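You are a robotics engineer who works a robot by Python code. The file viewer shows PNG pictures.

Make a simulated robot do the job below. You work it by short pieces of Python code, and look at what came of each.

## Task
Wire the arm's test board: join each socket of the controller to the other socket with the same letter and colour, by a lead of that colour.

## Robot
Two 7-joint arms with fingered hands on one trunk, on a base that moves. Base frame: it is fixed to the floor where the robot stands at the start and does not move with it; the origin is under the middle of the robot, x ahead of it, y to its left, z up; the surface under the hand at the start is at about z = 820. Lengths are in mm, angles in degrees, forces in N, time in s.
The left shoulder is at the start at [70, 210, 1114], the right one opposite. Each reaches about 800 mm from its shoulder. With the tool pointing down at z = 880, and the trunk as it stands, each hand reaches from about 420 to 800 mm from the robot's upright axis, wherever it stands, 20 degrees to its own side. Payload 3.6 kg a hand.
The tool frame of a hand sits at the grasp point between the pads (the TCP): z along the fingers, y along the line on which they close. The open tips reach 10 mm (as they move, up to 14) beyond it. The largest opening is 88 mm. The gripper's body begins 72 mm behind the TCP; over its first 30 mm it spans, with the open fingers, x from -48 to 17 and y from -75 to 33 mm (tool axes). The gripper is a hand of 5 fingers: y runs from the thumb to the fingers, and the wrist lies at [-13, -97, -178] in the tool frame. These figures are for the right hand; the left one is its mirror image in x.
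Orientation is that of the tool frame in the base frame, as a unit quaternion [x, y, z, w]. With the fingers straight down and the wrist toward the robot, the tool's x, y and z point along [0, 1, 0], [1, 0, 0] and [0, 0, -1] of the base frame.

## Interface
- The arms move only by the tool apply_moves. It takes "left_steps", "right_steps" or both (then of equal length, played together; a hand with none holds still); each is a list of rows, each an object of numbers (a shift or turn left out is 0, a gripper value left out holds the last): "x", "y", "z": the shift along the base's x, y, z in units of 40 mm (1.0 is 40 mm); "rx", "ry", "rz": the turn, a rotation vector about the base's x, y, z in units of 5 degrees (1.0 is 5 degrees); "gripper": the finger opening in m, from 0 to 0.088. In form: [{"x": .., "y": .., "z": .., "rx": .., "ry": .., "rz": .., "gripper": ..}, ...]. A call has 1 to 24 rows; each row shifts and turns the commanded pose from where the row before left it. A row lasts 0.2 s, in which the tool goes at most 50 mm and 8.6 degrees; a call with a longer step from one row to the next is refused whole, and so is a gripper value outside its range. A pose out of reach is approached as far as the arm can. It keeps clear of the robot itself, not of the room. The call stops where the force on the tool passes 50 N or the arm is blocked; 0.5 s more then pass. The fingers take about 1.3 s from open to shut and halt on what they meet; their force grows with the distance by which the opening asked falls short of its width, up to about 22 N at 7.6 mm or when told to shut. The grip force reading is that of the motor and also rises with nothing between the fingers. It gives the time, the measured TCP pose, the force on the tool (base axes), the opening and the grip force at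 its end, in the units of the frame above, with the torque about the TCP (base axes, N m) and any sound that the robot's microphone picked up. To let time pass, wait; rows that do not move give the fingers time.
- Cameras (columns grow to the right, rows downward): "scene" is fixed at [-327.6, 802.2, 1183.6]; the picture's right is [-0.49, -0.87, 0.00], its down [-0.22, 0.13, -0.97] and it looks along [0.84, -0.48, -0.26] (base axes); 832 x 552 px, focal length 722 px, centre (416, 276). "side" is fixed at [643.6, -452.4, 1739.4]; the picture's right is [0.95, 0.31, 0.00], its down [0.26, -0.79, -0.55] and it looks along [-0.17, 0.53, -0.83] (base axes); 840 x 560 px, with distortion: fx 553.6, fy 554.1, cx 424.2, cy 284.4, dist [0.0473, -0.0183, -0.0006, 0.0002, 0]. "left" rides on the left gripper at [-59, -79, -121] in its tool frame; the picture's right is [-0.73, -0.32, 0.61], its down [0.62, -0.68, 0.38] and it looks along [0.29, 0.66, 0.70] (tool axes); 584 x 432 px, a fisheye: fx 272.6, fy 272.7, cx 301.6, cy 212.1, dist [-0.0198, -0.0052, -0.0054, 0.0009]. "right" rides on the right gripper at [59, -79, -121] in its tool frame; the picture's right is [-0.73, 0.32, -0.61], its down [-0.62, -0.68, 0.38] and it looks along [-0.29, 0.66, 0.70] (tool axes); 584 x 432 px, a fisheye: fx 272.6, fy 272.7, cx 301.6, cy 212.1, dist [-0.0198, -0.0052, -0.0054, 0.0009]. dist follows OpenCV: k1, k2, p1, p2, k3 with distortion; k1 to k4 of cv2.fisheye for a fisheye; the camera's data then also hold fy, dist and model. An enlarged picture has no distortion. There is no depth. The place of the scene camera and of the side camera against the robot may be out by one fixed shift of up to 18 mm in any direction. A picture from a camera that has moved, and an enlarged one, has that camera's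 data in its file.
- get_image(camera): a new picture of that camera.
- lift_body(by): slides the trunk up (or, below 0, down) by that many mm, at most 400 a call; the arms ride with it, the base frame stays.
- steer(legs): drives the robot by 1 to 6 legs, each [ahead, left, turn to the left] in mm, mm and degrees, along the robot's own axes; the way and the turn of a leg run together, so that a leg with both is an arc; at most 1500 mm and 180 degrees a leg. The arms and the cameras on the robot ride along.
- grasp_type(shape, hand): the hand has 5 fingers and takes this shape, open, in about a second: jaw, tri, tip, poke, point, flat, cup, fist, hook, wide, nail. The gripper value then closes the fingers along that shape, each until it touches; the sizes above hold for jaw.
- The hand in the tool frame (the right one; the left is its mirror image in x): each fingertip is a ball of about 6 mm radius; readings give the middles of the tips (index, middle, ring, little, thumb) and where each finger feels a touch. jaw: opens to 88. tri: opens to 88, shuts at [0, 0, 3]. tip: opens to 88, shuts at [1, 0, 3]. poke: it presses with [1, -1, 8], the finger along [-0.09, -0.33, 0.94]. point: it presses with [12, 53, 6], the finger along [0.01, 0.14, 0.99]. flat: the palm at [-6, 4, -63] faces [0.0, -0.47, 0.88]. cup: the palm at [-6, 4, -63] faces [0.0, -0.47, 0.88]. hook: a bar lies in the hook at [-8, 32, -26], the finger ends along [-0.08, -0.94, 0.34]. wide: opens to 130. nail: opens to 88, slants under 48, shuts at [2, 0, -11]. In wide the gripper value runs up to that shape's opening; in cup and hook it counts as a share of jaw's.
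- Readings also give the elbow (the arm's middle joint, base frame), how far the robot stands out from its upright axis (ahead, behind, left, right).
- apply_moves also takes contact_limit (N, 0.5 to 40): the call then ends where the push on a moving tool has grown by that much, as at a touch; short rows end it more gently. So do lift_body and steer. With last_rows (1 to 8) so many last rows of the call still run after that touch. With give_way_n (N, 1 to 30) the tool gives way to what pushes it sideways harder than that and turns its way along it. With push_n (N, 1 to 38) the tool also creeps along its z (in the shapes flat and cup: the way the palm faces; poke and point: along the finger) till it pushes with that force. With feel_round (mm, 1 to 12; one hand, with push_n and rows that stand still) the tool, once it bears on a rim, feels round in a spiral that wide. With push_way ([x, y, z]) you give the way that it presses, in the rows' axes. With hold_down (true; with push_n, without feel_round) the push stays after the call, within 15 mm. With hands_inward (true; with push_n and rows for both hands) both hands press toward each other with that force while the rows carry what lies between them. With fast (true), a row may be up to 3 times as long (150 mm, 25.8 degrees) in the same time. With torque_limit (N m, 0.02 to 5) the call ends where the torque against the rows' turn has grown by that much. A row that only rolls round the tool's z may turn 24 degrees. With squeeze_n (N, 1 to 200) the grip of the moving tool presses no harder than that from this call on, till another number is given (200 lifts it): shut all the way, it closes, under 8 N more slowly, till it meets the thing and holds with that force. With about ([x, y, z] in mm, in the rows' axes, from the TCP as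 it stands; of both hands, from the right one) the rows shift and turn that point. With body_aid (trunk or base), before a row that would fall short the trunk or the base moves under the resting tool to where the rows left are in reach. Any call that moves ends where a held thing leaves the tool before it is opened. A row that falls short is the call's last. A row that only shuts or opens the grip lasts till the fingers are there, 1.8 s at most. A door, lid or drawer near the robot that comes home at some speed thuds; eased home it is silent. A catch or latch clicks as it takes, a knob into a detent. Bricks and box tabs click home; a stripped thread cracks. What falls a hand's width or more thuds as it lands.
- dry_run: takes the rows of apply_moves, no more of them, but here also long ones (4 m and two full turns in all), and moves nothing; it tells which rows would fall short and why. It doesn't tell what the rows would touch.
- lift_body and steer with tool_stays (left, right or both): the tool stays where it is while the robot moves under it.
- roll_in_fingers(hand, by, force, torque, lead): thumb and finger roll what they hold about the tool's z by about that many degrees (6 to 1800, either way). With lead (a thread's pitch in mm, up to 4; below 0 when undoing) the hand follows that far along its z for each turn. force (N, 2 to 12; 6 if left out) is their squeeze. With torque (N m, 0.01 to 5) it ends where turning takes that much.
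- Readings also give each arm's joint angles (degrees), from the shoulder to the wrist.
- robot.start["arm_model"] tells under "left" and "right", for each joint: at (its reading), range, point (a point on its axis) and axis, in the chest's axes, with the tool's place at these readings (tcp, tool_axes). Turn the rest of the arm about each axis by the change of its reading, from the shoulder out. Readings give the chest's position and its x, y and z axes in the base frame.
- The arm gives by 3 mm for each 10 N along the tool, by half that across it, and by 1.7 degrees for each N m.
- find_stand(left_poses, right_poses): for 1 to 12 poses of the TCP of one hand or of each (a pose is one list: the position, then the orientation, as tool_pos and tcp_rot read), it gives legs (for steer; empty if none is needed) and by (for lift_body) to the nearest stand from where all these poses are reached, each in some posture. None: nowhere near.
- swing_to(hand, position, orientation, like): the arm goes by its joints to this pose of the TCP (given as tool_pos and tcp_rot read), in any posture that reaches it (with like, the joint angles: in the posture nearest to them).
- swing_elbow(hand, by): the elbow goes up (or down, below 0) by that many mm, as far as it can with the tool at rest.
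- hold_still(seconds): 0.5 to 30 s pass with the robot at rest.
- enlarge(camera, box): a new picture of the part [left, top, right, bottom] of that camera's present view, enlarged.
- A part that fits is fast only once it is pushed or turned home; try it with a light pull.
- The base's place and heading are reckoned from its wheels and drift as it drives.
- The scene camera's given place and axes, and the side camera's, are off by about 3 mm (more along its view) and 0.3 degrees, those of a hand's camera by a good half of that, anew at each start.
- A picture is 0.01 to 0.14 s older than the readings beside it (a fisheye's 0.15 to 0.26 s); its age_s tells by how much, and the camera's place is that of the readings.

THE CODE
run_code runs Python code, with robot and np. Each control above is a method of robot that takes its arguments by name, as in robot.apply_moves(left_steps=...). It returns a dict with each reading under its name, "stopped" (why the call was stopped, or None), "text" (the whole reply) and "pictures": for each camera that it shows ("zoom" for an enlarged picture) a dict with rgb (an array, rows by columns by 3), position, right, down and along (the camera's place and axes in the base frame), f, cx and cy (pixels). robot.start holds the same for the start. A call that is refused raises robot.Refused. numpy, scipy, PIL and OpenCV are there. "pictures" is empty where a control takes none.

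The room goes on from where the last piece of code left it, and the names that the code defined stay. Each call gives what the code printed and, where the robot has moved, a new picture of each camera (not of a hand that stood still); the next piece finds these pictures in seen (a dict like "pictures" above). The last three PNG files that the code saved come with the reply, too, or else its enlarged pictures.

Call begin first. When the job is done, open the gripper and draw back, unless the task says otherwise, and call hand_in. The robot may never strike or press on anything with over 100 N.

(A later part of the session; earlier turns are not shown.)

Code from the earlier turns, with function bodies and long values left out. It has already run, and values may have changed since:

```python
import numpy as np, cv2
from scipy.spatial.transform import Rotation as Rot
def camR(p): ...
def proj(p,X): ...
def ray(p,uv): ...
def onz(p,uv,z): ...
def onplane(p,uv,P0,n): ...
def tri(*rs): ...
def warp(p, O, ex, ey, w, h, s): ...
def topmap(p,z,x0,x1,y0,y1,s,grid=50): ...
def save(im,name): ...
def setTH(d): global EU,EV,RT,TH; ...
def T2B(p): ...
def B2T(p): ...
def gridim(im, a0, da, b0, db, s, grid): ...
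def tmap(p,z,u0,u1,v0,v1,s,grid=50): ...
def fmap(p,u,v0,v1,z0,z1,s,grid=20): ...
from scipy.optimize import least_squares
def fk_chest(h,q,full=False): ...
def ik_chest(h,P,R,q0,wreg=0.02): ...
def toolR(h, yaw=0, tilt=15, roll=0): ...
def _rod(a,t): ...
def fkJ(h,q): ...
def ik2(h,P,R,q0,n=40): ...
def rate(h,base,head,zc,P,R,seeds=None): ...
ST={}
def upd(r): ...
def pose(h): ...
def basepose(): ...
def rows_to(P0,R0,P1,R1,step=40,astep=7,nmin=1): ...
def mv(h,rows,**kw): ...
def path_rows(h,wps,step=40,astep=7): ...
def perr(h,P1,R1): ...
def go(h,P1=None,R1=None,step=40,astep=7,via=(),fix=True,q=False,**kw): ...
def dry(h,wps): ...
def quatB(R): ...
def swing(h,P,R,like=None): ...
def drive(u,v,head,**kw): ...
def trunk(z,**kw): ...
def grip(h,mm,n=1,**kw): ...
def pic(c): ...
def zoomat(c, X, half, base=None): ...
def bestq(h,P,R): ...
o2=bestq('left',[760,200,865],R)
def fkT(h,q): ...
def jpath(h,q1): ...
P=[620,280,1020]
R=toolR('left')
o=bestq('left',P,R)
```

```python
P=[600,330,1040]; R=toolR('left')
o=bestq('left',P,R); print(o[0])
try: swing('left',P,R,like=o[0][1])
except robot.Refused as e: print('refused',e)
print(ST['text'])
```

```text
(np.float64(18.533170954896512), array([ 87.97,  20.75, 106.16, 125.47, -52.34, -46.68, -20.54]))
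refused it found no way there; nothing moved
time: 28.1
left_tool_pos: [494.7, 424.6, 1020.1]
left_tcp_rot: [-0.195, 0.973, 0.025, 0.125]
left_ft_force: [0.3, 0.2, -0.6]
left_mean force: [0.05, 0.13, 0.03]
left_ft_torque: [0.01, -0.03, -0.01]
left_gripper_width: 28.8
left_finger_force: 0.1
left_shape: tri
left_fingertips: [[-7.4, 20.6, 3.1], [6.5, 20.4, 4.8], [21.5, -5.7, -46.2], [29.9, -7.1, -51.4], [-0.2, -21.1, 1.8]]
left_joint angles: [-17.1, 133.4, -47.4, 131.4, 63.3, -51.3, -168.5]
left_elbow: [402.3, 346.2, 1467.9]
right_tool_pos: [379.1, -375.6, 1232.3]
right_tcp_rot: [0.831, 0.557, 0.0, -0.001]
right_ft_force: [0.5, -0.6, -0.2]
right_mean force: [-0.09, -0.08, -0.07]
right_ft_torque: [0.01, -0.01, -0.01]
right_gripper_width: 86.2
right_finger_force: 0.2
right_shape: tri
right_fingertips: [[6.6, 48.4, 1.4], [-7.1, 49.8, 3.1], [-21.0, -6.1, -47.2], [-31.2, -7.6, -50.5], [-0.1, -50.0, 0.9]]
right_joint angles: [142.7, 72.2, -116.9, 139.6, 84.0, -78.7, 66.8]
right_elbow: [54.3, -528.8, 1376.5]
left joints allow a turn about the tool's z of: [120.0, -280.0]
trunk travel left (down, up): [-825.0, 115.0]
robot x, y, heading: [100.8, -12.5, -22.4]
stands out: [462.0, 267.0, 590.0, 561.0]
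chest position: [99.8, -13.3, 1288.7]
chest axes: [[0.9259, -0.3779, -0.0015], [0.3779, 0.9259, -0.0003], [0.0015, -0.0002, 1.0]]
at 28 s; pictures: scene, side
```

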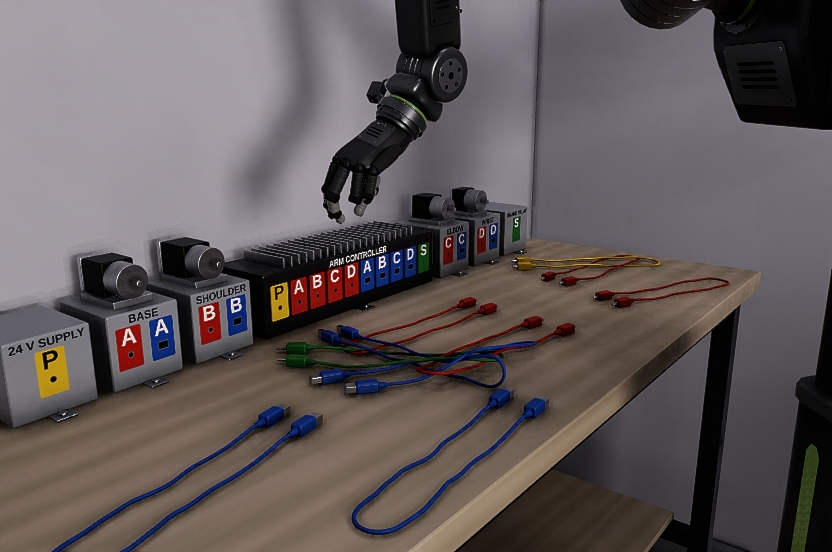

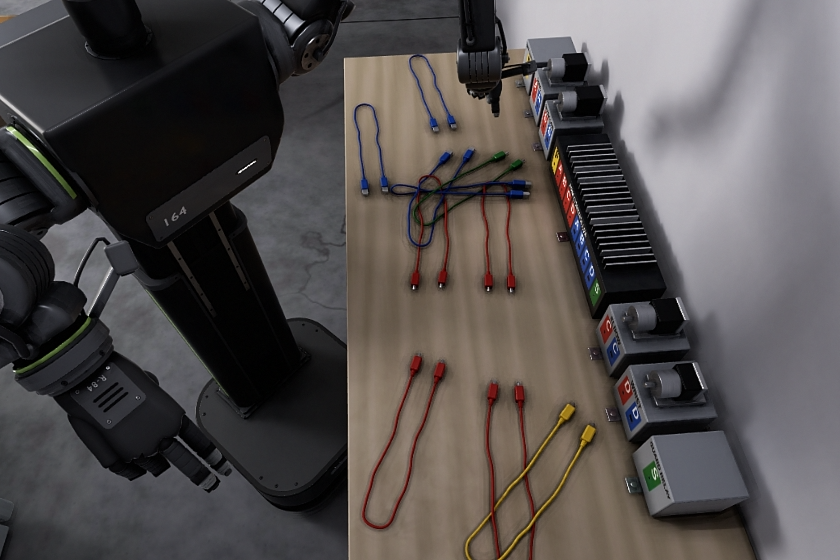

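```python
lib5=r'''
def fkT(h,q):
    x,r,J,Pj=fkJ(h,q); C=np.array(ST['chest axes']).T; c=np.array(ST['chest position'])
    return B2T(C@x+c), RT.T@C@r, B2T(Pj@C.T+c)
def jpath(h,q1,n=7):
    q0=np.array(ST[h+'_joint angles'])
    for t in np.linspace(0,1,n):
        x,r,Pj=fkT(h,q0+(np.array(q1)-q0)*t); print('  tcp',x.round(0),'elbow',Pj[3].round(0),'wrist',Pj[5].round(0))
def jgo(h,q1,n=6):
    q0=np.array(ST[h+'_joint angles'])
    for t in np.linspace(0,1,n+1)[1:]:
        q=q0+(np.array(q1)-q0)*t; x,r,Pj=fkT(h,q)
        r=Rot.from_matrix(r).as_matrix()
        try: rr=swing(h,x,r,like=q)
        except robot.Refused as e: print('refused',e); return False
        if rr['stopped']: return False
    return True
def bestq(h,P,R):
    u,v,hd=basepose(); return rate(h,(u,v),hd,ST['chest position'][2],P,R)
'''
open('/workdir/lib5.py','w').write(lib5); exec(lib5)
jpath('left',o[0][1])
jgo('left',o[0][1])
```

```text
tcp [ 618.  201. 1020.] elbow [ 504.  165. 1470.] wrist [ 560.  104. 1189.]
  tcp [ 726.  -64. 1130.] elbow [ 501.  233. 1407.] wrist [ 580.   -7. 1258.]
  tcp [ 721. -138. 1449.] elbow [ 510.  254. 1329.] wrist [ 559.  -25. 1404.]
  tcp [ 610.   73. 1682.] elbow [ 533.  227. 1259.] wrist [ 504.   77. 1508.]
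  tcp [ 512.  375. 1610.] elbow [ 563.  158. 1217.] wrist [ 463.  223. 1485.]
  tcp [ 522.  492. 1311.] elbow [ 583.   58. 1221.] wrist [ 478.  298. 1351.]
  tcp [ 597.  332. 1040.] elbow [ 574.  -49. 1271.] wrist [ 540.  234. 1208.]
swing left None [ 724.8  -63.2 1130. ] [  -1  117  -22  131   44  -49 -142]
swing left None [ 720.7 -137.5 1447.9] [ 11 140 -14 130  -4 -40 -54]
refused it found no way there; nothing moved
at 31 s; pictures: scene, left, side
```

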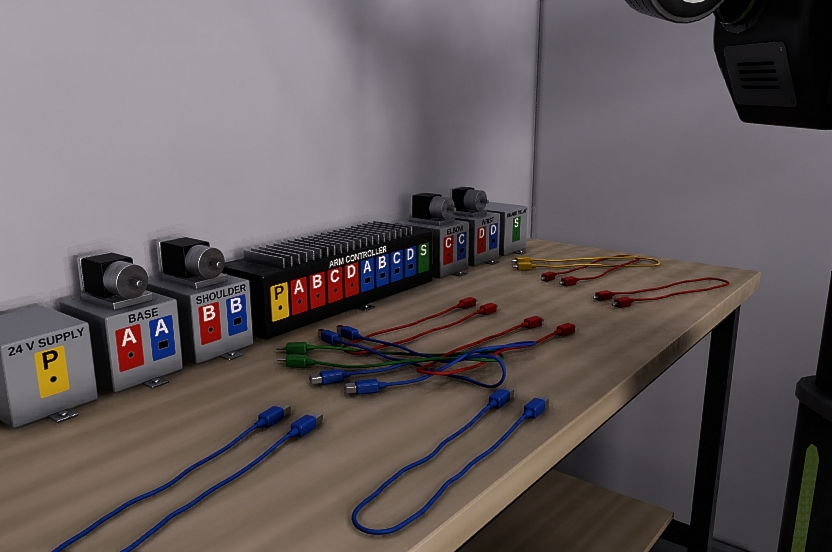

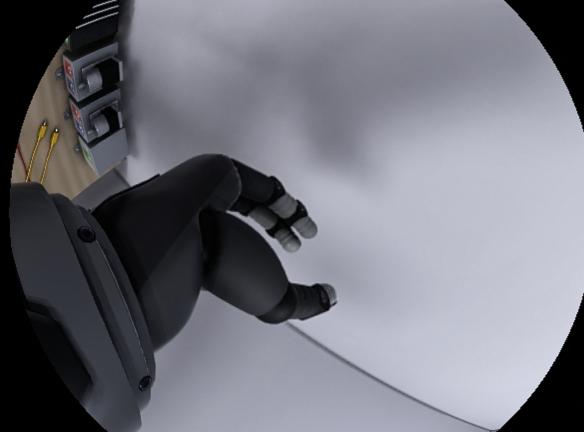

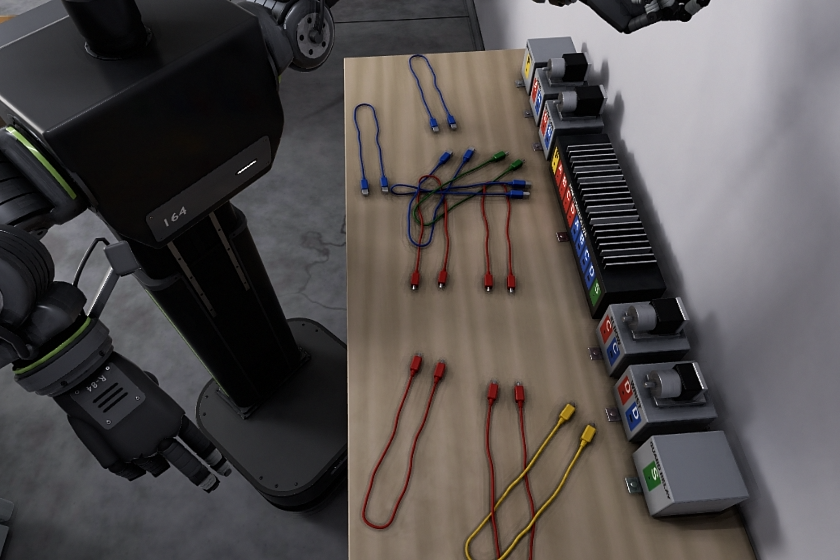

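```python
try: swing('left',P,R,like=o[0][1])
except robot.Refused as e:
    print('refused',e)
    r=upd(robot.swing_elbow(hand='left',by=-350)); print(r['stopped'],ST['left_joint angles'],B2T(ST['left_elbow']))
    try: swing('left',P,R,like=o[0][1])
    except robot.Refused as e: print('refused',e)
```

```text
swing left None [ 598.7  329.5 1039.9] [ 87  20 106 126 -52 -48 -20]
at 37 s; pictures: scene, left, side
```

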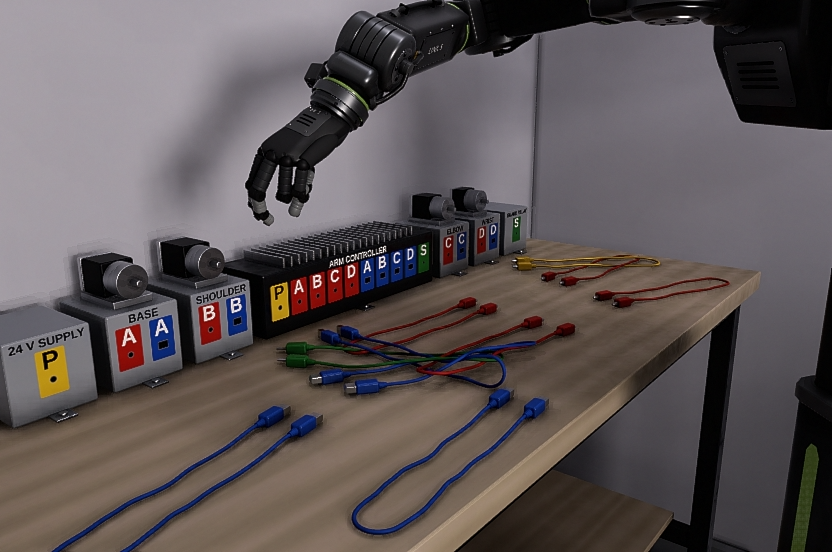

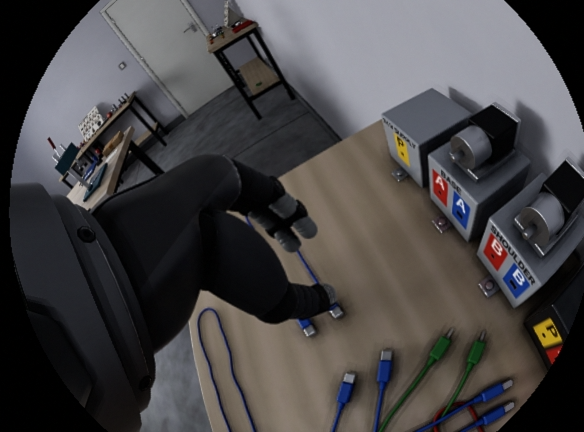

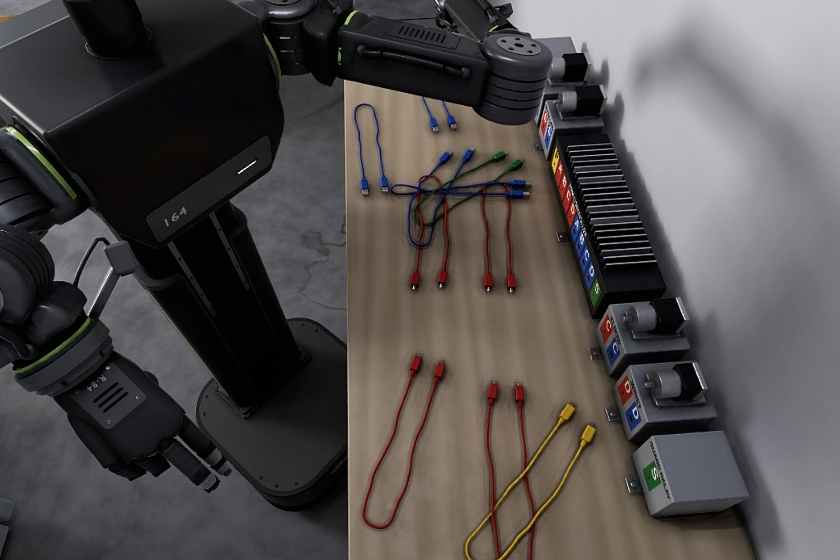

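```python
CAL=[]
R=toolR('left')
for P in ([600,430,920],[690,430,900],[690,280,900],[590,280,900],[590,130,910],[690,130,900],[690,0,900]):
    go('left',P,R)
    b=pic('left')
    zs=[zoomat('left',[775,P[1]+dv,875],70,b) for dv in (40,-50)]
    CAL.append(dict(P=pose('left'),b=b,z=zs))
print({k:v for k,v in CAL[1]['z'][0].items() if k!='rgb'},CAL[1]['z'][0]['rgb'].shape)
save(np.vstack([np.hstack([z['rgb'] for z in c['z']]) for c in CAL[:3]]),'cal.png')
```

```text
go left [599.8 429.  919.5] err [0.2 1.  0.5] [-0.1 -0.1  0. ] q [ 67  39 127  99 -37 -42 -25]
go left [690.5 430.  899. ] err [-0.5 -0.   1. ] [-0.3 -0.1  0.1] q [ 72  45 130  78 -60 -24  -7]
go left [690.  279.7 900.2] err [ 0.   0.3 -0.2] [0.2 0.1 0. ] q [ 82  21 128  99 -52 -19  -6]
go left [589.8 280.2 900.6] err [ 0.2 -0.2 -0.6] [-0.2 -0.4 -0. ] q [ 70  10 127 118 -31 -38 -15]
go left [589.3 129.5 911.2] err [ 0.7  0.5 -1.2] [ 0.3 -0.3 -0.1] q [ 92  -6 140 126 -17 -15 -27]
go left [689.4 129.2 898.2] err [0.6 0.8 1.8] [-0.1  0.1 -0.1] q [ 96   7 141 105 -22   2 -33]
go left [690.4   2.6 900.2] err [-0.4 -2.6 -0.2] [ 0.4  0.  -0. ] q [100  -6 147  99 -10  18 -36]
{'position': array([ 525.3,  599.2, 1032.1]), 'right': array([ 0.92,  0.03, -0.4 ]), 'down': array([-0.2 , -0.82, -0.54]), 'along': array([-0.35,  0.57, -0.74]), 'f': 888.6, 'cx': -102.9, 'cy': 437.8, 'age_s': 0.179} (584, 584, 3)
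at 51 s; pictures: scene, left, side, cal.png
```

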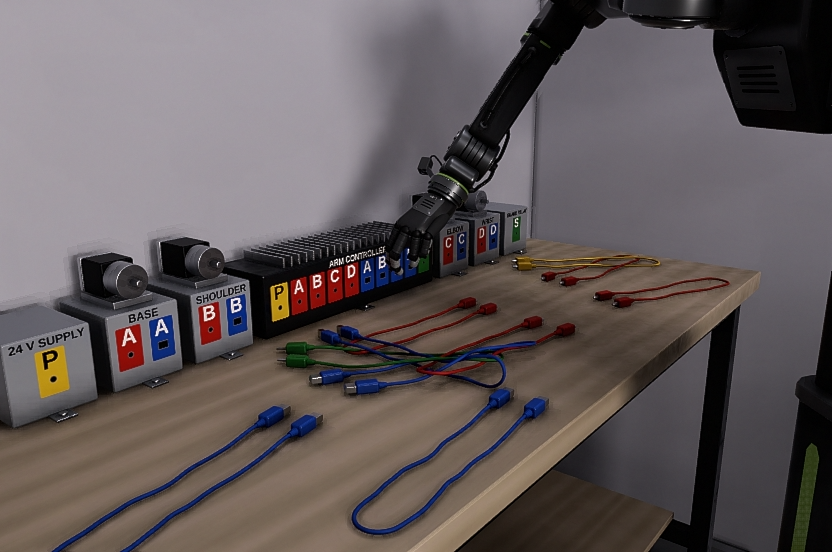

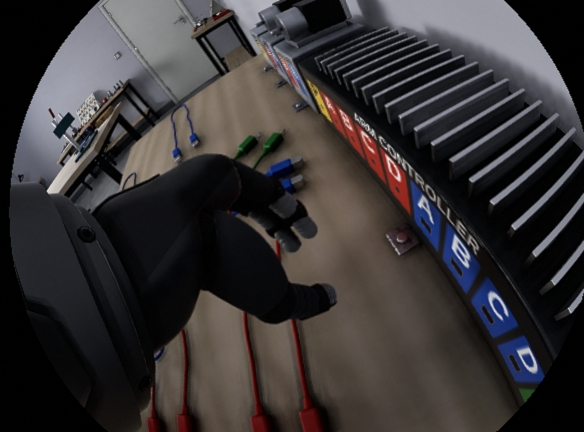

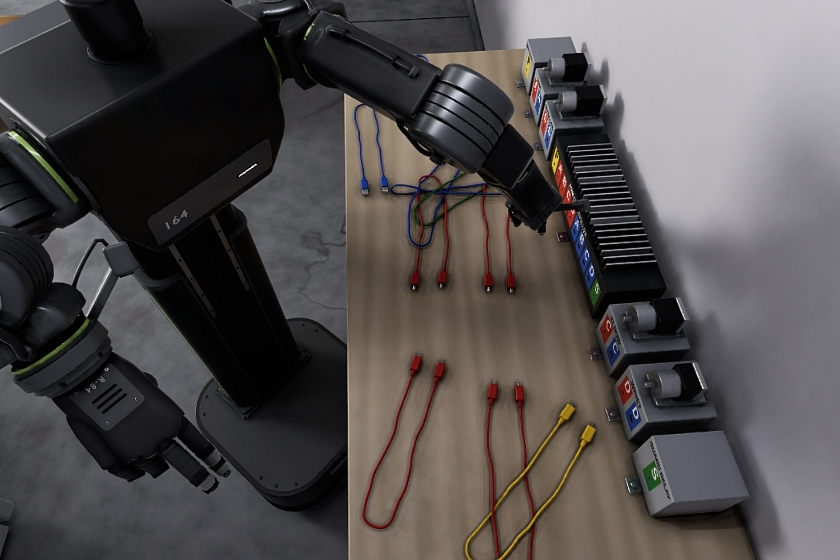

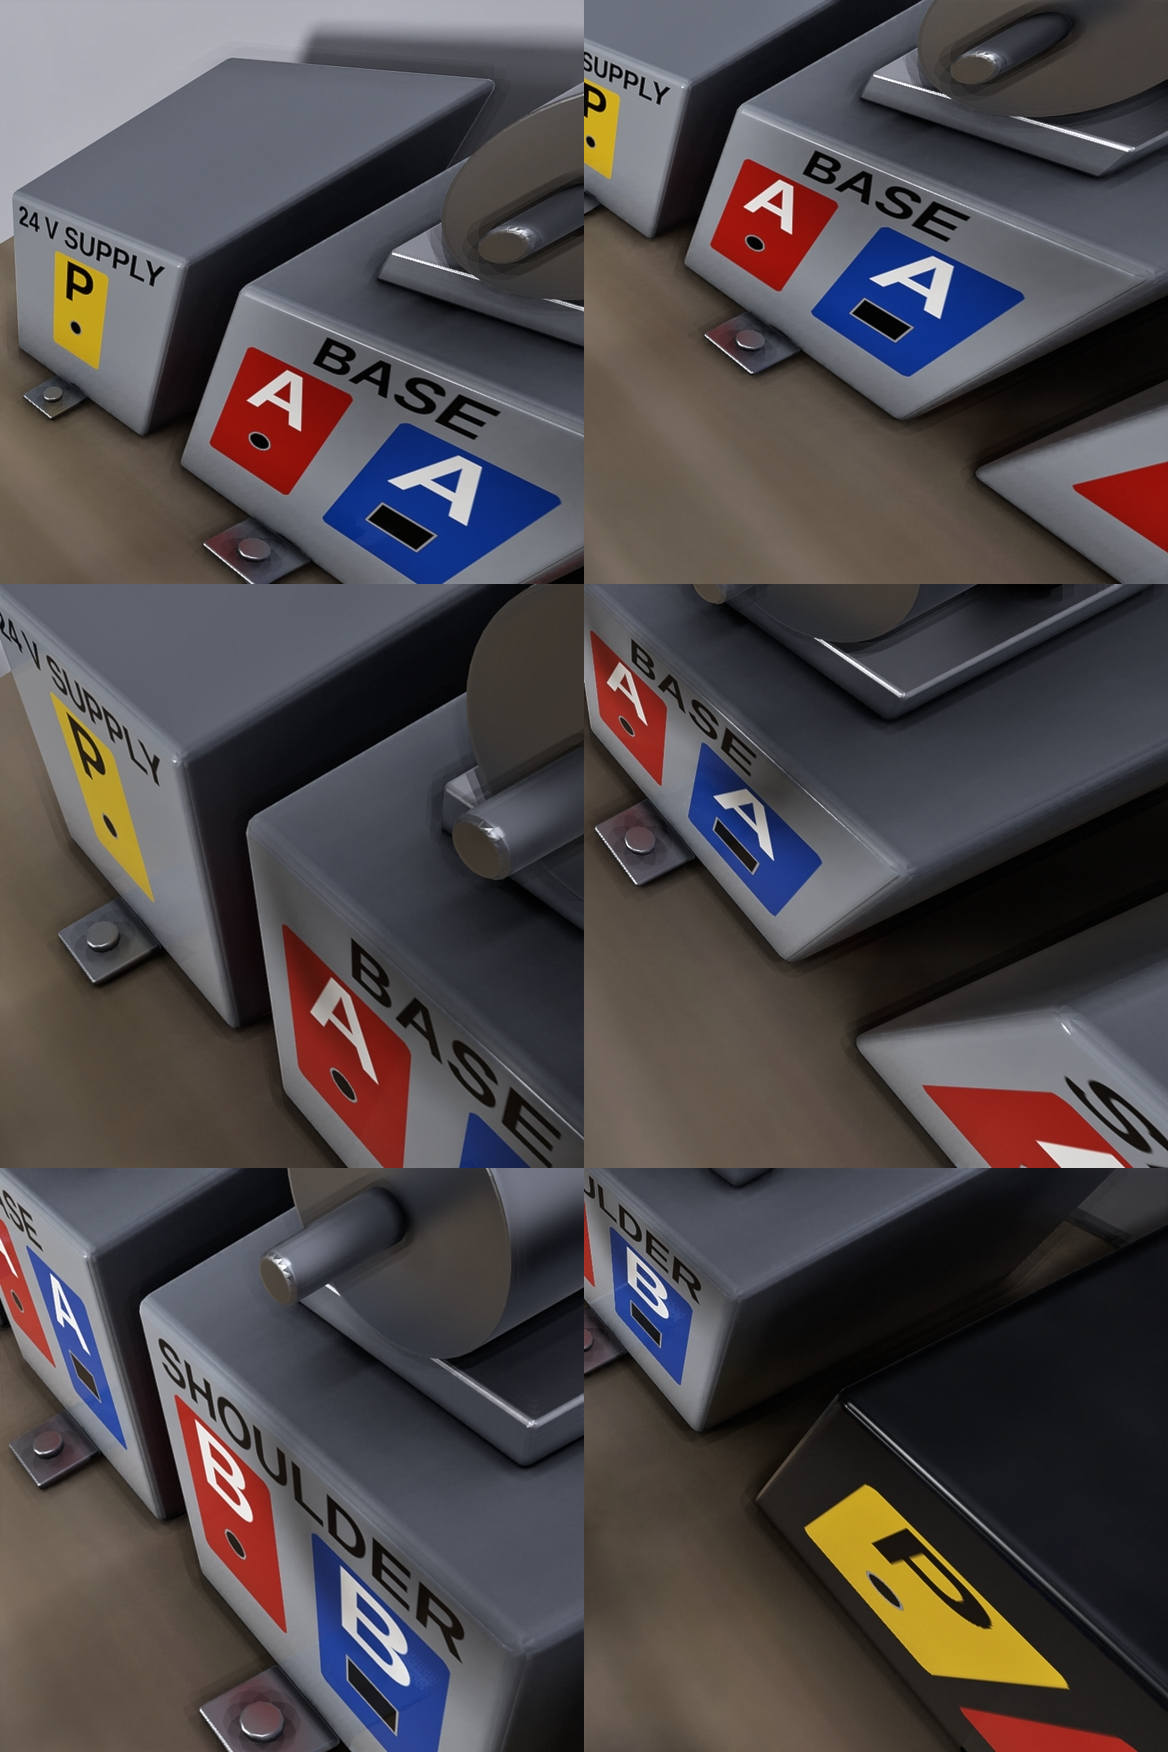

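```python
lib6=r'''
SOCK={'cP':(192,'y'),'cAr':(154,'r'),'cBr':(116,'r'),'cCr':(77.5,'r'),'cDr':(39,'r'),'cAb':(1,'b'),'cBb':(-37,'b'),'cCb':(-75,'b'),'cDb':(-114,'b'),'cS':(-152,'g'),
 'dP':(523,'y'),'dAr':(430,'r'),'dAb':(385,'b'),'dBr':(313,'r'),'dBb':(269,'b'),'dCr':(-229,'r'),'dCb':(-273,'b'),'dDr':(-344,'r'),'dDb':(-388,'b'),'dS':(-480,'g')}
def colscore(im,c):
    f=im.astype(np.float32); r,g,b=f[...,0],f[...,1],f[...,2]; s=r+g+b+25
    if c=='r': return (r-1.0*np.maximum(g,b))/s/0.55
    if c=='b': return (b-np.maximum(r,g*0.8))/s/0.42
    if c=='g': return (g-np.maximum(r,b))/s/0.28
    if c=='y': return (np.minimum(r,g*1.3)-b-0.25*np.abs(r-1.3*g))/s/0.42
def inview(p,X,m=2):
    uv=proj(p,T2B(X)); H,W=p['rgb'].shape[:2]; c=(T2B(X)-p['position'])@p['along']
    return (uv[...,0]>m)&(uv[...,0]<W-m)&(uv[...,1]>m)&(uv[...,1]<H-m)&(c>0)
def label_feats(p,u,v,z,c,s=6,dbg=None):
    # returns dict of features -> table points on the plane u
    W,H=64,84; O=np.array([u,v+W/2,z+9+H/2])
    im=warp(p,T2B(O),-EV,[0,0,-1],W,H,s); sc=colscore(im,c); m=(cv2.GaussianBlur(sc,(0,0),0.8)>0.5).astype(np.uint8)
    m=cv2.morphologyEx(m,cv2.MORPH_OPEN,np.ones((3,3),np.uint8))
    n,lab,st,cen=cv2.connectedComponentsWithStats(m)
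    cand=[i for i in range(1,n) if st[i,4]>500*s*s]
    if dbg is not None: dbg.append(im)
    if not cand: return {}
    i=min(cand,key=lambda i:np.hypot(*(cen[i]-[W*s/2,H*s/2]))); mm=(lab==i).astype(np.uint8)
    toT=lambda q: O+np.array([0,-(q[0]+.5)/s,-(q[1]+.5)/s])
    x,y,w,h=st[i,:4]; out={}
    if not(27<w/s<39 and 44<h/s<60): return {}
    if not inview(p,np.array([toT(q) for q in ((x,y),(x+w,y),(x,y+h),(x+w,y+h))])).all(): return {}
    def fit(a,b):
        k=np.polyfit(a,b,1)
        for it in range(3):
            r=np.abs(np.polyval(k,a)-b); g=r<max(0.8,np.percentile(r,70)); k=np.polyfit(a[g],b[g],1)
        return k
    ys=np.arange(y+int(h*.12),y+int(h*.88)); xs=np.arange(x+int(w*.15),x+int(w*.85))
    L=fit(ys,np.array([np.flatnonzero(mm[j])[0]-.5 for j in ys])); Rr=fit(ys,np.array([np.flatnonzero(mm[j])[-1]+.5 for j in ys]))
    T=fit(xs,np.array([np.flatnonzero(mm[:,j])[0]-.5 for j in xs])); B=fit(xs,np.array([np.flatnonzero(mm[:,j])[-1]+.5 for j in xs]))
    for nm,a,b in (('TL',L,T),('TR',Rr,T),('BL',L,B),('BR',Rr,B)):
        X=(a[0]*b[1]+a[1])/(1-a[0]*b[0]); out[nm]=toT((X,b[0]*X+b[1]))
    inv=(1-mm); n2,l2,s2,c2=cv2.connectedComponentsWithStats(inv)
    for j in range(1,n2):
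        if 8*s*s<s2[j,4]<200*s*s and abs(c2[j][0]-(x+w/2))<3*s and abs(c2[j][1]-(y+h*0.66))<4*s:
            out['H']=toT(c2[j]); out['hs']=s2[j,2:4]/s
    return out
'''
open('/workdir/lib6.py','w').write(lib6); exec(lib6)
OBS=[]
for ci,c in enumerate(CAL):
    for p in c['z']:
        for nm,(v,col) in SOCK.items():
            if not inview(p,np.array([775,v,870.])): continue
            f=label_feats(p,775,v,863,col)
            if f:
                print(ci,nm,{k:(f[k][1:].round(1) if k!='hs' else f[k].round(1)) for k in f})
                OBS.append((ci,nm,p,f))
```

```text
0 dP {'TL': array([547.6, 888.2]), 'TR': array([513.9, 888.2]), 'BL': array([548.1, 832.5]), 'BR': array([514.2, 832.5]), 'H': array([531.7, 850.5]), 'hs': array([8.7, 8.8])}
0 dAr {'TL': array([448.9, 888.2]), 'TR': array([414.9, 888.2]), 'BL': array([449.3, 832.3]), 'BR': array([415.3, 832.3]), 'H': array([432.5, 850.3]), 'hs': array([8.7, 8.8])}
0 dAr {'TL': array([448.9, 888.2]), 'TR': array([414.9, 888.2]), 'BL': array([449.2, 832.5]), 'BR': array([415.3, 832.2]), 'H': array([432.5, 850.4]), 'hs': array([8.7, 8.8])}
0 dAb {'TL': array([402.3, 888.2]), 'TR': array([368.2, 888.2]), 'BL': array([402.6, 832.2]), 'BR': array([368.4, 832.2]), 'H': array([385.6, 850.4]), 'hs': array([15.3, 11.5])}
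1 dAr {'TL': array([456.8, 878.6]), 'TR': array([420.2, 878.9]), 'BL': array([457.1, 830. ]), 'BR': array([420.6, 830. ])}
1 dAb {'TL': array([406.2, 878.8]), 'TR': array([369.3, 879.1]), 'BL': array([406.6, 830. ]), 'BR': array([369.5, 830. ])}
2 dBr {'TL': array([345. , 880.9]), 'TR': array([311.6, 881.1]), 'BL': array([345., 830.]), 'BR': array([312.3, 830. ])}
2 cP {'TL': array([209.9, 882.4]), 'TR': array([172.5, 882.3]), 'BL': array([210.3, 830. ]), 'BR': array([172.5, 830. ])}
2 dBb {'TL': array([297.4, 880.9]), 'TR': array([260.9, 881.2]), 'BL': array([298.1, 830. ]), 'BR': array([261.4, 830. ])}
3 dP {'TL': array([553.9, 891.4]), 'TR': array([521.9, 891.7]), 'BL': array([554.2, 837. ]), 'BR': array([522.6, 837.1])}
3 dAr {'TL': array([456.1, 891.8]), 'TR': array([423.2, 891.8]), 'BL': array([456.6, 836.9]), 'BR': array([423.9, 837. ]), 'H': array([440.8, 854.5]), 'hs': array([9. , 8.7])}
3 dAb {'TL': array([409.9, 892. ]), 'TR': array([376.5, 892. ]), 'BL': array([410.8, 836.6]), 'BR': array([376.9, 836.5]), 'H': array([394.1, 854.7]), 'hs': array([15.2, 12. ])}
3 dBr {'TL': array([335.2, 892. ]), 'TR': array([301.7, 892. ]), 'BL': array([335.5, 836.8]), 'BR': array([302.1, 836.8]), 'H': array([319.2, 854.6]), 'hs': array([8.7, 8.8])}
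3 dBr {'TL': array([335.3, 892. ]), 'TR': array([301.7, 892. ]), 'BL': array([335.7, 836.7]), 'BR': array([302.1, 836.7]), 'H': array([319.2, 854.6]), 'hs': array([8.7, 8.8])}
3 dBb {'TL': array([289.1, 892.2]), 'TR': array([255.3, 892.2]), 'BL': array([289.4, 836.5]), 'BR': array([255.6, 836.5]), 'H': array([272.7, 854.7]), 'hs': array([15.3, 11.7])}
4 cP {'TL': array([215. , 893.9]), 'TR': array([179.8, 893.8]), 'BL': array([215.7, 836.7]), 'BR': array([179.7, 836.8]), 'H': array([197.8, 855.8]), 'hs': array([8.7, 8.7])}
4 cAr {'TL': array([174.9, 893.9]), 'TR': array([140.5, 893.8]), 'BL': array([175.3, 836.8]), 'BR': array([140.3, 836.8]), 'H': array([158.2, 855.9]), 'hs': array([8.7, 8.8])}
4 cBr {'TL': array([135.2, 893.8]), 'TR': array([101.1, 893.8]), 'BL': array([135.6, 837. ]), 'BR': array([101., 837.]), 'H': array([118.5, 856. ]), 'hs': array([8.5, 8.7])}
4 cP {'TL': array([215.1, 893.9]), 'TR': array([179.8, 893.9]), 'BL': array([215.7, 836.7]), 'BR': array([179.5, 836.9]), 'H': array([197.8, 855.8]), 'hs': array([8.7, 8.7])}
4 cAr {'TL': array([174.9, 894. ]), 'TR': array([140.3, 893.8]), 'BL': array([175.3, 836.8]), 'BR': array([140.3, 836.8]), 'H': array([158.1, 855.9]), 'hs': array([8.7, 8.8])}
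4 cBr {'TL': array([135.3, 893.8]), 'TR': array([101. , 893.8]), 'BL': array([135.6, 837. ]), 'BR': array([101., 837.]), 'H': array([118.5, 856. ]), 'hs': array([8.5, 8.7])}
4 cCr {'TL': array([ 95.8, 893.8]), 'TR': array([ 61.5, 893.8]), 'BL': array([ 95.8, 837.1]), 'BR': array([ 61.5, 837.4]), 'H': array([ 78.8, 856.3]), 'hs': array([8.5, 8.5])}
5 cP {'TL': array([224. , 880.4]), 'TR': array([193.1, 880.3]), 'BL': array([224., 830.]), 'BR': array([193.4, 830. ])}
5 cAr {'TL': array([186. , 879.8]), 'TR': array([150.1, 879.8]), 'BL': array([186., 830.]), 'BR': array([150.3, 830. ])}
5 cBr {'TL': array([143.3, 880. ]), 'TR': array([106.4, 880.2]), 'BL': array([144.3, 830. ]), 'BR': array([106.5, 830. ])}
5 cCr {'TL': array([100.1, 880.1]), 'TR': array([ 62.6, 880.1]), 'BL': array([100.4, 830. ]), 'BR': array([ 62.7, 830. ])}
5 cDr {'TL': array([ 56.3, 880.2]), 'TR': array([ 19.2, 880. ]), 'BL': array([ 56.6, 830. ]), 'BR': array([ 19.2, 830. ])}
6 cAr {'TL': array([161.5, 878.8]), 'TR': array([125.5, 878.9]), 'BL': array([162.5, 830. ]), 'BR': array([126.3, 830. ])}
6 cBr {'TL': array([118.7, 878.9]), 'TR': array([ 84. , 879.2]), 'BL': array([119.6, 830. ]), 'BR': array([ 84., 830.])}
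6 cCr {'TL': array([103. , 879.1]), 'TR': array([ 81.8, 879.1]), 'BL': array([111.8, 830. ]), 'BR': array([ 82.3, 830. ])}
6 cDr {'TL': array([ 71. , 879.2]), 'TR': array([ 38.3, 879.2]), 'BL': array([ 71., 830.]), 'BR': array([ 38.6, 830. ])}
6 cAb {'TL': array([ 31.8, 878.7]), 'TR': array([ -5.1, 879. ]), 'BL': array([ 32.5, 830. ]), 'BR': array([ -4.5, 830. ])}
6 cBb {'TL': array([-11.6, 878.9]), 'TR': array([-48.4, 879.2]), 'BL': array([-11.3, 851.4]), 'BR': array([-48.4, 833.2])}
6 cCb {'TL': array([-55. , 879.3]), 'TR': array([-92.2, 879.2]), 'BL': array([-54.9, 851. ]), 'BR': array([-92.1, 833.7])}
at 51 s; pictures: none, as the robot has not moved
```

```python
OBS=[]
for ci,c in enumerate(CAL):
    for p in c['z']:
        for nm,(v,col) in SOCK.items():
            if not inview(p,np.array([767,v,870.])): continue
            f=label_feats(p,767,v+2,862,col)
            if 'H' in f:
                print(ci,nm,{k:(f[k][1:].round(1) if k!='hs' else f[k].round(1)) for k in f})
                OBS.append((ci,nm,p,{k:proj(p,T2B(f[k])) for k in f if k!='hs'}))
names=sorted(set(o[1] for o in OBS)); print(names)
def lm(k,w,zt,zb): return {'H':(0,0),'TL':(w,zt),'TR':(-w,zt),'BL':(w,zb),'BR':(-w,zb)}[k]
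def adj(p,dT,dR,Rt):
    q=dict(p); Rb=RT@Rt; M=Rb@Rot.from_rotvec(np.radians(dR)).as_matrix()@Rb.T
    q['position']=p['position']+Rb@dT
    for k in ('right','down','along'): q[k]=M@p[k]
    return q
def resid(x):
    u0,sl,z0,w,zt,zb=x[:6]; dT=x[6:9]; dR=x[9:12]; vs=dict(zip(names,x[12:12+len(names)])); pc=x[12+len(names):].reshape(-1,6); r=[]
    for ci,nm,p,f in OBS:
        q=adj(p,dT+pc[ci,:3],dR+pc[ci,3:],CAL[ci]['P'][1])
        for k,uv in f.items():
            a,b=lm(k,w,zt,zb); v=vs[nm]+a
            r+=list((proj(q,T2B([u0+sl*(v-200),v,z0+b]))-uv)/1.0)
    return np.r_[r,dT/1.5,dR/0.15,pc[:,:3].ravel()/0.4,pc[:,3:].ravel()/0.1]
x0=np.r_[767,0,862,16,35,-17,np.zeros(6),[SOCK[n][0] for n in names],np.zeros(6*len(CAL))]
s=least_squares(resid,x0); x=s.x
print(x[:12].round(3)); print(dict(zip(names,x[12:12+len(names)].round(1)))); print(x[12+len(names):].reshape(-1,6)); print('rms',np.sqrt(np.mean(s.fun**2)), 'slope deg',np.degrees(x[1]))
```

```text
0 dP {'TL': array([537.2, 896.8]), 'TR': array([505.3, 896.8]), 'BL': array([537.6, 844.1]), 'BR': array([505.6, 844.1]), 'H': array([522.1, 861.1]), 'hs': array([8.3, 8.2])}
0 dAr {'TL': array([443.7, 896.7]), 'TR': array([411.6, 896.7]), 'BL': array([444. , 844.1]), 'BR': array([411.8, 843.9]), 'H': array([428.2, 861. ]), 'hs': array([8.3, 8.3])}
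0 dAr {'TL': array([443.8, 896.7]), 'TR': array([411.6, 896.7]), 'BL': array([443.9, 844. ]), 'BR': array([411.8, 844. ]), 'H': array([428.2, 861. ]), 'hs': array([8.3, 8.3])}
0 dAb {'TL': array([399.6, 896.8]), 'TR': array([367.3, 896.8]), 'BL': array([399.8, 843.8]), 'BR': array([367.4, 843.8]), 'H': array([383.7, 861. ]), 'hs': array([14.5, 11. ])}
1 dP {'TL': array([535.4, 899.5]), 'TR': array([503.9, 899.5]), 'BL': array([535.9, 847.3]), 'BR': array([504.9, 847.5]), 'H': array([521.7, 863.1]), 'hs': array([9.3, 9.2])}
1 dAr {'TL': array([442.3, 899.3]), 'TR': array([410.7, 899.5]), 'BL': array([442.7, 847.7]), 'BR': array([411.1, 847.5]), 'H': array([427.6, 863.3]), 'hs': array([8.5, 9.3])}
1 dAb {'TL': array([398.6, 899.6]), 'TR': array([366.6, 899.7]), 'BL': array([398.9, 847.1]), 'BR': array([366.9, 847.4]), 'H': array([383.1, 863.6]), 'hs': array([14.7, 11.8])}
2 dAb {'TL': array([399.1, 901.3]), 'TR': array([367.8, 901.6]), 'BL': array([399.7, 849. ]), 'BR': array([368.5, 849. ]), 'H': array([385.5, 865.4]), 'hs': array([16.3, 12.3])}
2 dBr {'TL': array([328.2, 901.6]), 'TR': array([296.6, 901.8]), 'BL': array([328.9, 849.5]), 'BR': array([297.3, 849.5]), 'H': array([314. , 865.4]), 'hs': array([8.7, 9. ])}
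2 cP {'TL': array([208.8, 903. ]), 'TR': array([176.3, 903. ]), 'BL': array([209.1, 847.9]), 'BR': array([176.3, 848.3]), 'H': array([192.7, 865.9]), 'hs': array([8. , 8.5])}
2 dBb {'TL': array([284.3, 901.8]), 'TR': array([252.9, 901.9]), 'BL': array([285.1, 849.4]), 'BR': array([253.3, 849.8]), 'H': array([269.6, 865.8]), 'hs': array([14.8, 11.7])}
3 dAr {'TL': array([443.2, 898.9]), 'TR': array([412.1, 899. ]), 'BL': array([443.8, 846.8]), 'BR': array([412.7, 846.8]), 'H': array([428.8, 863.5]), 'hs': array([8.5, 8.2])}
3 dAb {'TL': array([399.4, 899.2]), 'TR': array([367.7, 899.2]), 'BL': array([400.3, 846.5]), 'BR': array([368.2, 846.5]), 'H': array([384.4, 863.7]), 'hs': array([14.5, 11.3])}
3 dBr {'TL': array([328.6, 899. ]), 'TR': array([296.7, 899. ]), 'BL': array([328.8, 846.7]), 'BR': array([297. , 846.7]), 'H': array([313.3, 863.6]), 'hs': array([8.3, 8.5])}
3 dBr {'TL': array([328.6, 899.2]), 'TR': array([296.7, 899.2]), 'BL': array([328.9, 846.5]), 'BR': array([297. , 846.5]), 'H': array([313.3, 863.6]), 'hs': array([8.3, 8.3])}
3 dBb {'TL': array([284.8, 899.2]), 'TR': array([252.6, 899.2]), 'BL': array([285. , 846.3]), 'BR': array([252.9, 846.3]), 'H': array([269.1, 863.7]), 'hs': array([14.5, 11. ])}
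4 cP {'TL': array([206.8, 901.4]), 'TR': array([173.3, 901.4]), 'BL': array([207.4, 847.1]), 'BR': array([173.2, 847.2]), 'H': array([190.4, 865.3]), 'hs': array([8.2, 8. ])}
4 cAr {'TL': array([168.7, 901.5]), 'TR': array([135.9, 901.3]), 'BL': array([169. , 847.3]), 'BR': array([135.9, 847.3]), 'H': array([152.8, 865.4]), 'hs': array([8.2, 8.2])}
4 cBr {'TL': array([131.1, 901.5]), 'TR': array([ 98.6, 901.3]), 'BL': array([131.2, 847.5]), 'BR': array([ 98.5, 847.5]), 'H': array([115.1, 865.5]), 'hs': array([8.2, 8.2])}
4 cP {'TL': array([206.8, 901.4]), 'TR': array([173.4, 901.4]), 'BL': array([207.4, 847.1]), 'BR': array([173.1, 847.4]), 'H': array([190.5, 865.3]), 'hs': array([8.2, 8.2])}
4 cAr {'TL': array([168.7, 901.5]), 'TR': array([135.9, 901.4]), 'BL': array([169.1, 847.2]), 'BR': array([135.8, 847.4]), 'H': array([152.8, 865.4]), 'hs': array([8.2, 8.2])}
4 cBr {'TL': array([131. , 901.5]), 'TR': array([ 98.5, 901.3]), 'BL': array([131.3, 847.4]), 'BR': array([ 98.5, 847.5]), 'H': array([115.1, 865.5]), 'hs': array([8.2, 8.3])}
4 cCr {'TL': array([ 93.4, 901.3]), 'TR': array([ 61. , 901.5]), 'BL': array([ 93.7, 847.7]), 'BR': array([ 61. , 847.7]), 'H': array([ 77.4, 865.7]), 'hs': array([8. , 8.2])}
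5 cP {'TL': array([208.2, 900.3]), 'TR': array([174.2, 900.1]), 'BL': array([209.2, 844.7]), 'BR': array([174.7, 844.9]), 'H': array([192.8, 862.8]), 'hs': array([8.8, 8.8])}
5 cAr {'TL': array([169.4, 899.9]), 'TR': array([136.9, 899.6]), 'BL': array([169.9, 845.8]), 'BR': array([137.2, 845.6]), 'H': array([154.4, 862.8]), 'hs': array([8.7, 8.8])}
5 cBr {'TL': array([131.1, 899.9]), 'TR': array([ 98.9, 900.1]), 'BL': array([132. , 845.4]), 'BR': array([ 99.1, 845.1]), 'H': array([116. , 862.8]), 'hs': array([8.3, 9.3])}
5 cCr {'TL': array([ 93.6, 899.9]), 'TR': array([ 60.9, 899.9]), 'BL': array([ 93.7, 845.5]), 'BR': array([ 61.2, 845.3]), 'H': array([ 77.6, 863.2]), 'hs': array([8.2, 9. ])}
5 cDr {'TL': array([ 55.4, 900.1]), 'TR': array([ 23.2, 899.9]), 'BL': array([ 55.8, 845.2]), 'BR': array([ 23.1, 846.4]), 'H': array([ 39.4, 863.2]), 'hs': array([8.2, 8.7])}
6 cBr {'TL': array([129.5, 899.4]), 'TR': array([ 98.2, 899.5]), 'BL': array([130.5, 847.1]), 'BR': array([ 99.3, 847.3]), 'H': array([116.4, 863.2]), 'hs': array([9.8, 9.3])}
6 cCr {'TL': array([ 92.5, 899.7]), 'TR': array([ 60.5, 899.7]), 'BL': array([ 93.4, 846.9]), 'BR': array([ 61.2, 847. ]), 'H': array([ 78.1, 863.4]), 'hs': array([9. , 9.2])}
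6 cDr {'TL': array([ 55. , 899.9]), 'TR': array([ 22.7, 899.6]), 'BL': array([ 55.7, 847.1]), 'BR': array([ 23.2, 846. ]), 'H': array([ 40.1, 863.3]), 'hs': array([8.7, 9. ])}
6 cBb {'TL': array([-20.4, 899.6]), 'TR': array([-52.4, 899.7]), 'BL': array([-19.9, 845.9]), 'BR': array([-52.1, 845.9]), 'H': array([-35.8, 863. ]), 'hs': array([14.7, 12. ])}
6 cCb {'TL': array([-58. , 899.8]), 'TR': array([-90.2, 899.8]), 'BL': array([-57.8, 845.7]), 'BR': array([-90.1, 845.8]), 'H': array([-73.9, 862.9]), 'hs': array([14.5, 11.5])}
['cAr', 'cBb', 'cBr', 'cCb', 'cCr', 'cDr', 'cP', 'dAb', 'dAr', 'dBb', 'dBr', 'dP']
[768.5    0.   864.01  16.25  35.4  -17.46  -0.01   0.13   0.09   0.11  -0.36   0.03]
{'cAr': np.float64(153.0), 'cBb': np.float64(-36.3), 'cBr': np.float64(115.2), 'cCb': np.float64(-74.3), 'cCr': np.float64(77.4), 'cDr': np.float64(39.6), 'cP': np.float64(190.7), 'dAb': np.float64(383.6), 'dAr': np.float64(428.0), 'dBb': np.float64(268.3), 'dBr': np.float64(312.5), 'dP': np.float64(522.0)}
[[-0.43 -0.06 -1.32 -0.12 -0.14 -0.06]
 [-0.29  0.52 -0.79 -0.05  0.02 -0.01]
 [ 0.5  -0.9   0.49  0.16 -0.    0.06]
 [ 0.09 -0.34 -0.22  0.03  0.02  0.01]
 [ 0.6   0.51  1.62 -0.01  0.03  0.03]
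 [-0.24  0.4   0.86  0.03 -0.06  0.02]
 [-0.23 -0.12 -0.64  0.02 -0.03 -0.04]]
rms 1.0073416117369354 slope deg 0.007833002611732812
at 51 s; pictures: none, as the robot has not moved
```

```python
pitch=37.86
for i,n in enumerate(['cP','cAr','cBr','cCr','cDr','cAb','cBb','cCb','cDb','cS']): SOCK[n]=(190.8-i*pitch,SOCK[n][1])
for n,v in dict(dP=522.0,dAr=428.0,dAb=383.6,dBr=312.5,dBb=268.3,dCr=-227.7,dCb=-271.9,dDr=-343.0,dDb=-387.4,dS=-481.4).items(): SOCK[n]=(v,SOCK[n][1])
UF=768.5; ZS=864.0
CAMADJ={'left':(x[6:9].copy(),x[9:12].copy()),'right':(np.zeros(3),np.zeros(3))}
go('left',[690,100,940],R,fix=False)
go('left',[470,250,940],toolR('left',0,25),fix=False)
b=pic('left')
z1=zoomat('left',[500,160,830],75,b); z2=zoomat('left',[650,190,830],60,b)
save(np.hstack([z1['rgb'],z2['rgb']]),'z1.png')
z=robot.enlarge(camera='scene', box=[380,330,520,400])['pictures']['zoom']; save(z['rgb'],'z2.png')
save(tmap(b,826,380,760,-120,340,2.2),'t.png')
```

```text
go left [691.4 100.8 939.6] err [-1.4 -0.8  0.4] [ 0.2 -0.4  0.5] q [105   4 140 110 -15   6 -43]
  >> left hand out of reach, approached as far as the arm can: row 7 (row 7: joint 4 at its end (1 is at the shoulder); short by 20.0 mm and 1.0 degrees)
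go left [485.7 238.8 939.7] err [-15.7  11.2   0.3] [-0.2 -0.7 -0.3] q [ 74   7 142 144   3 -60 -37]
at 54 s; pictures: scene, left, side, z1.png, z2.png, t.png
```

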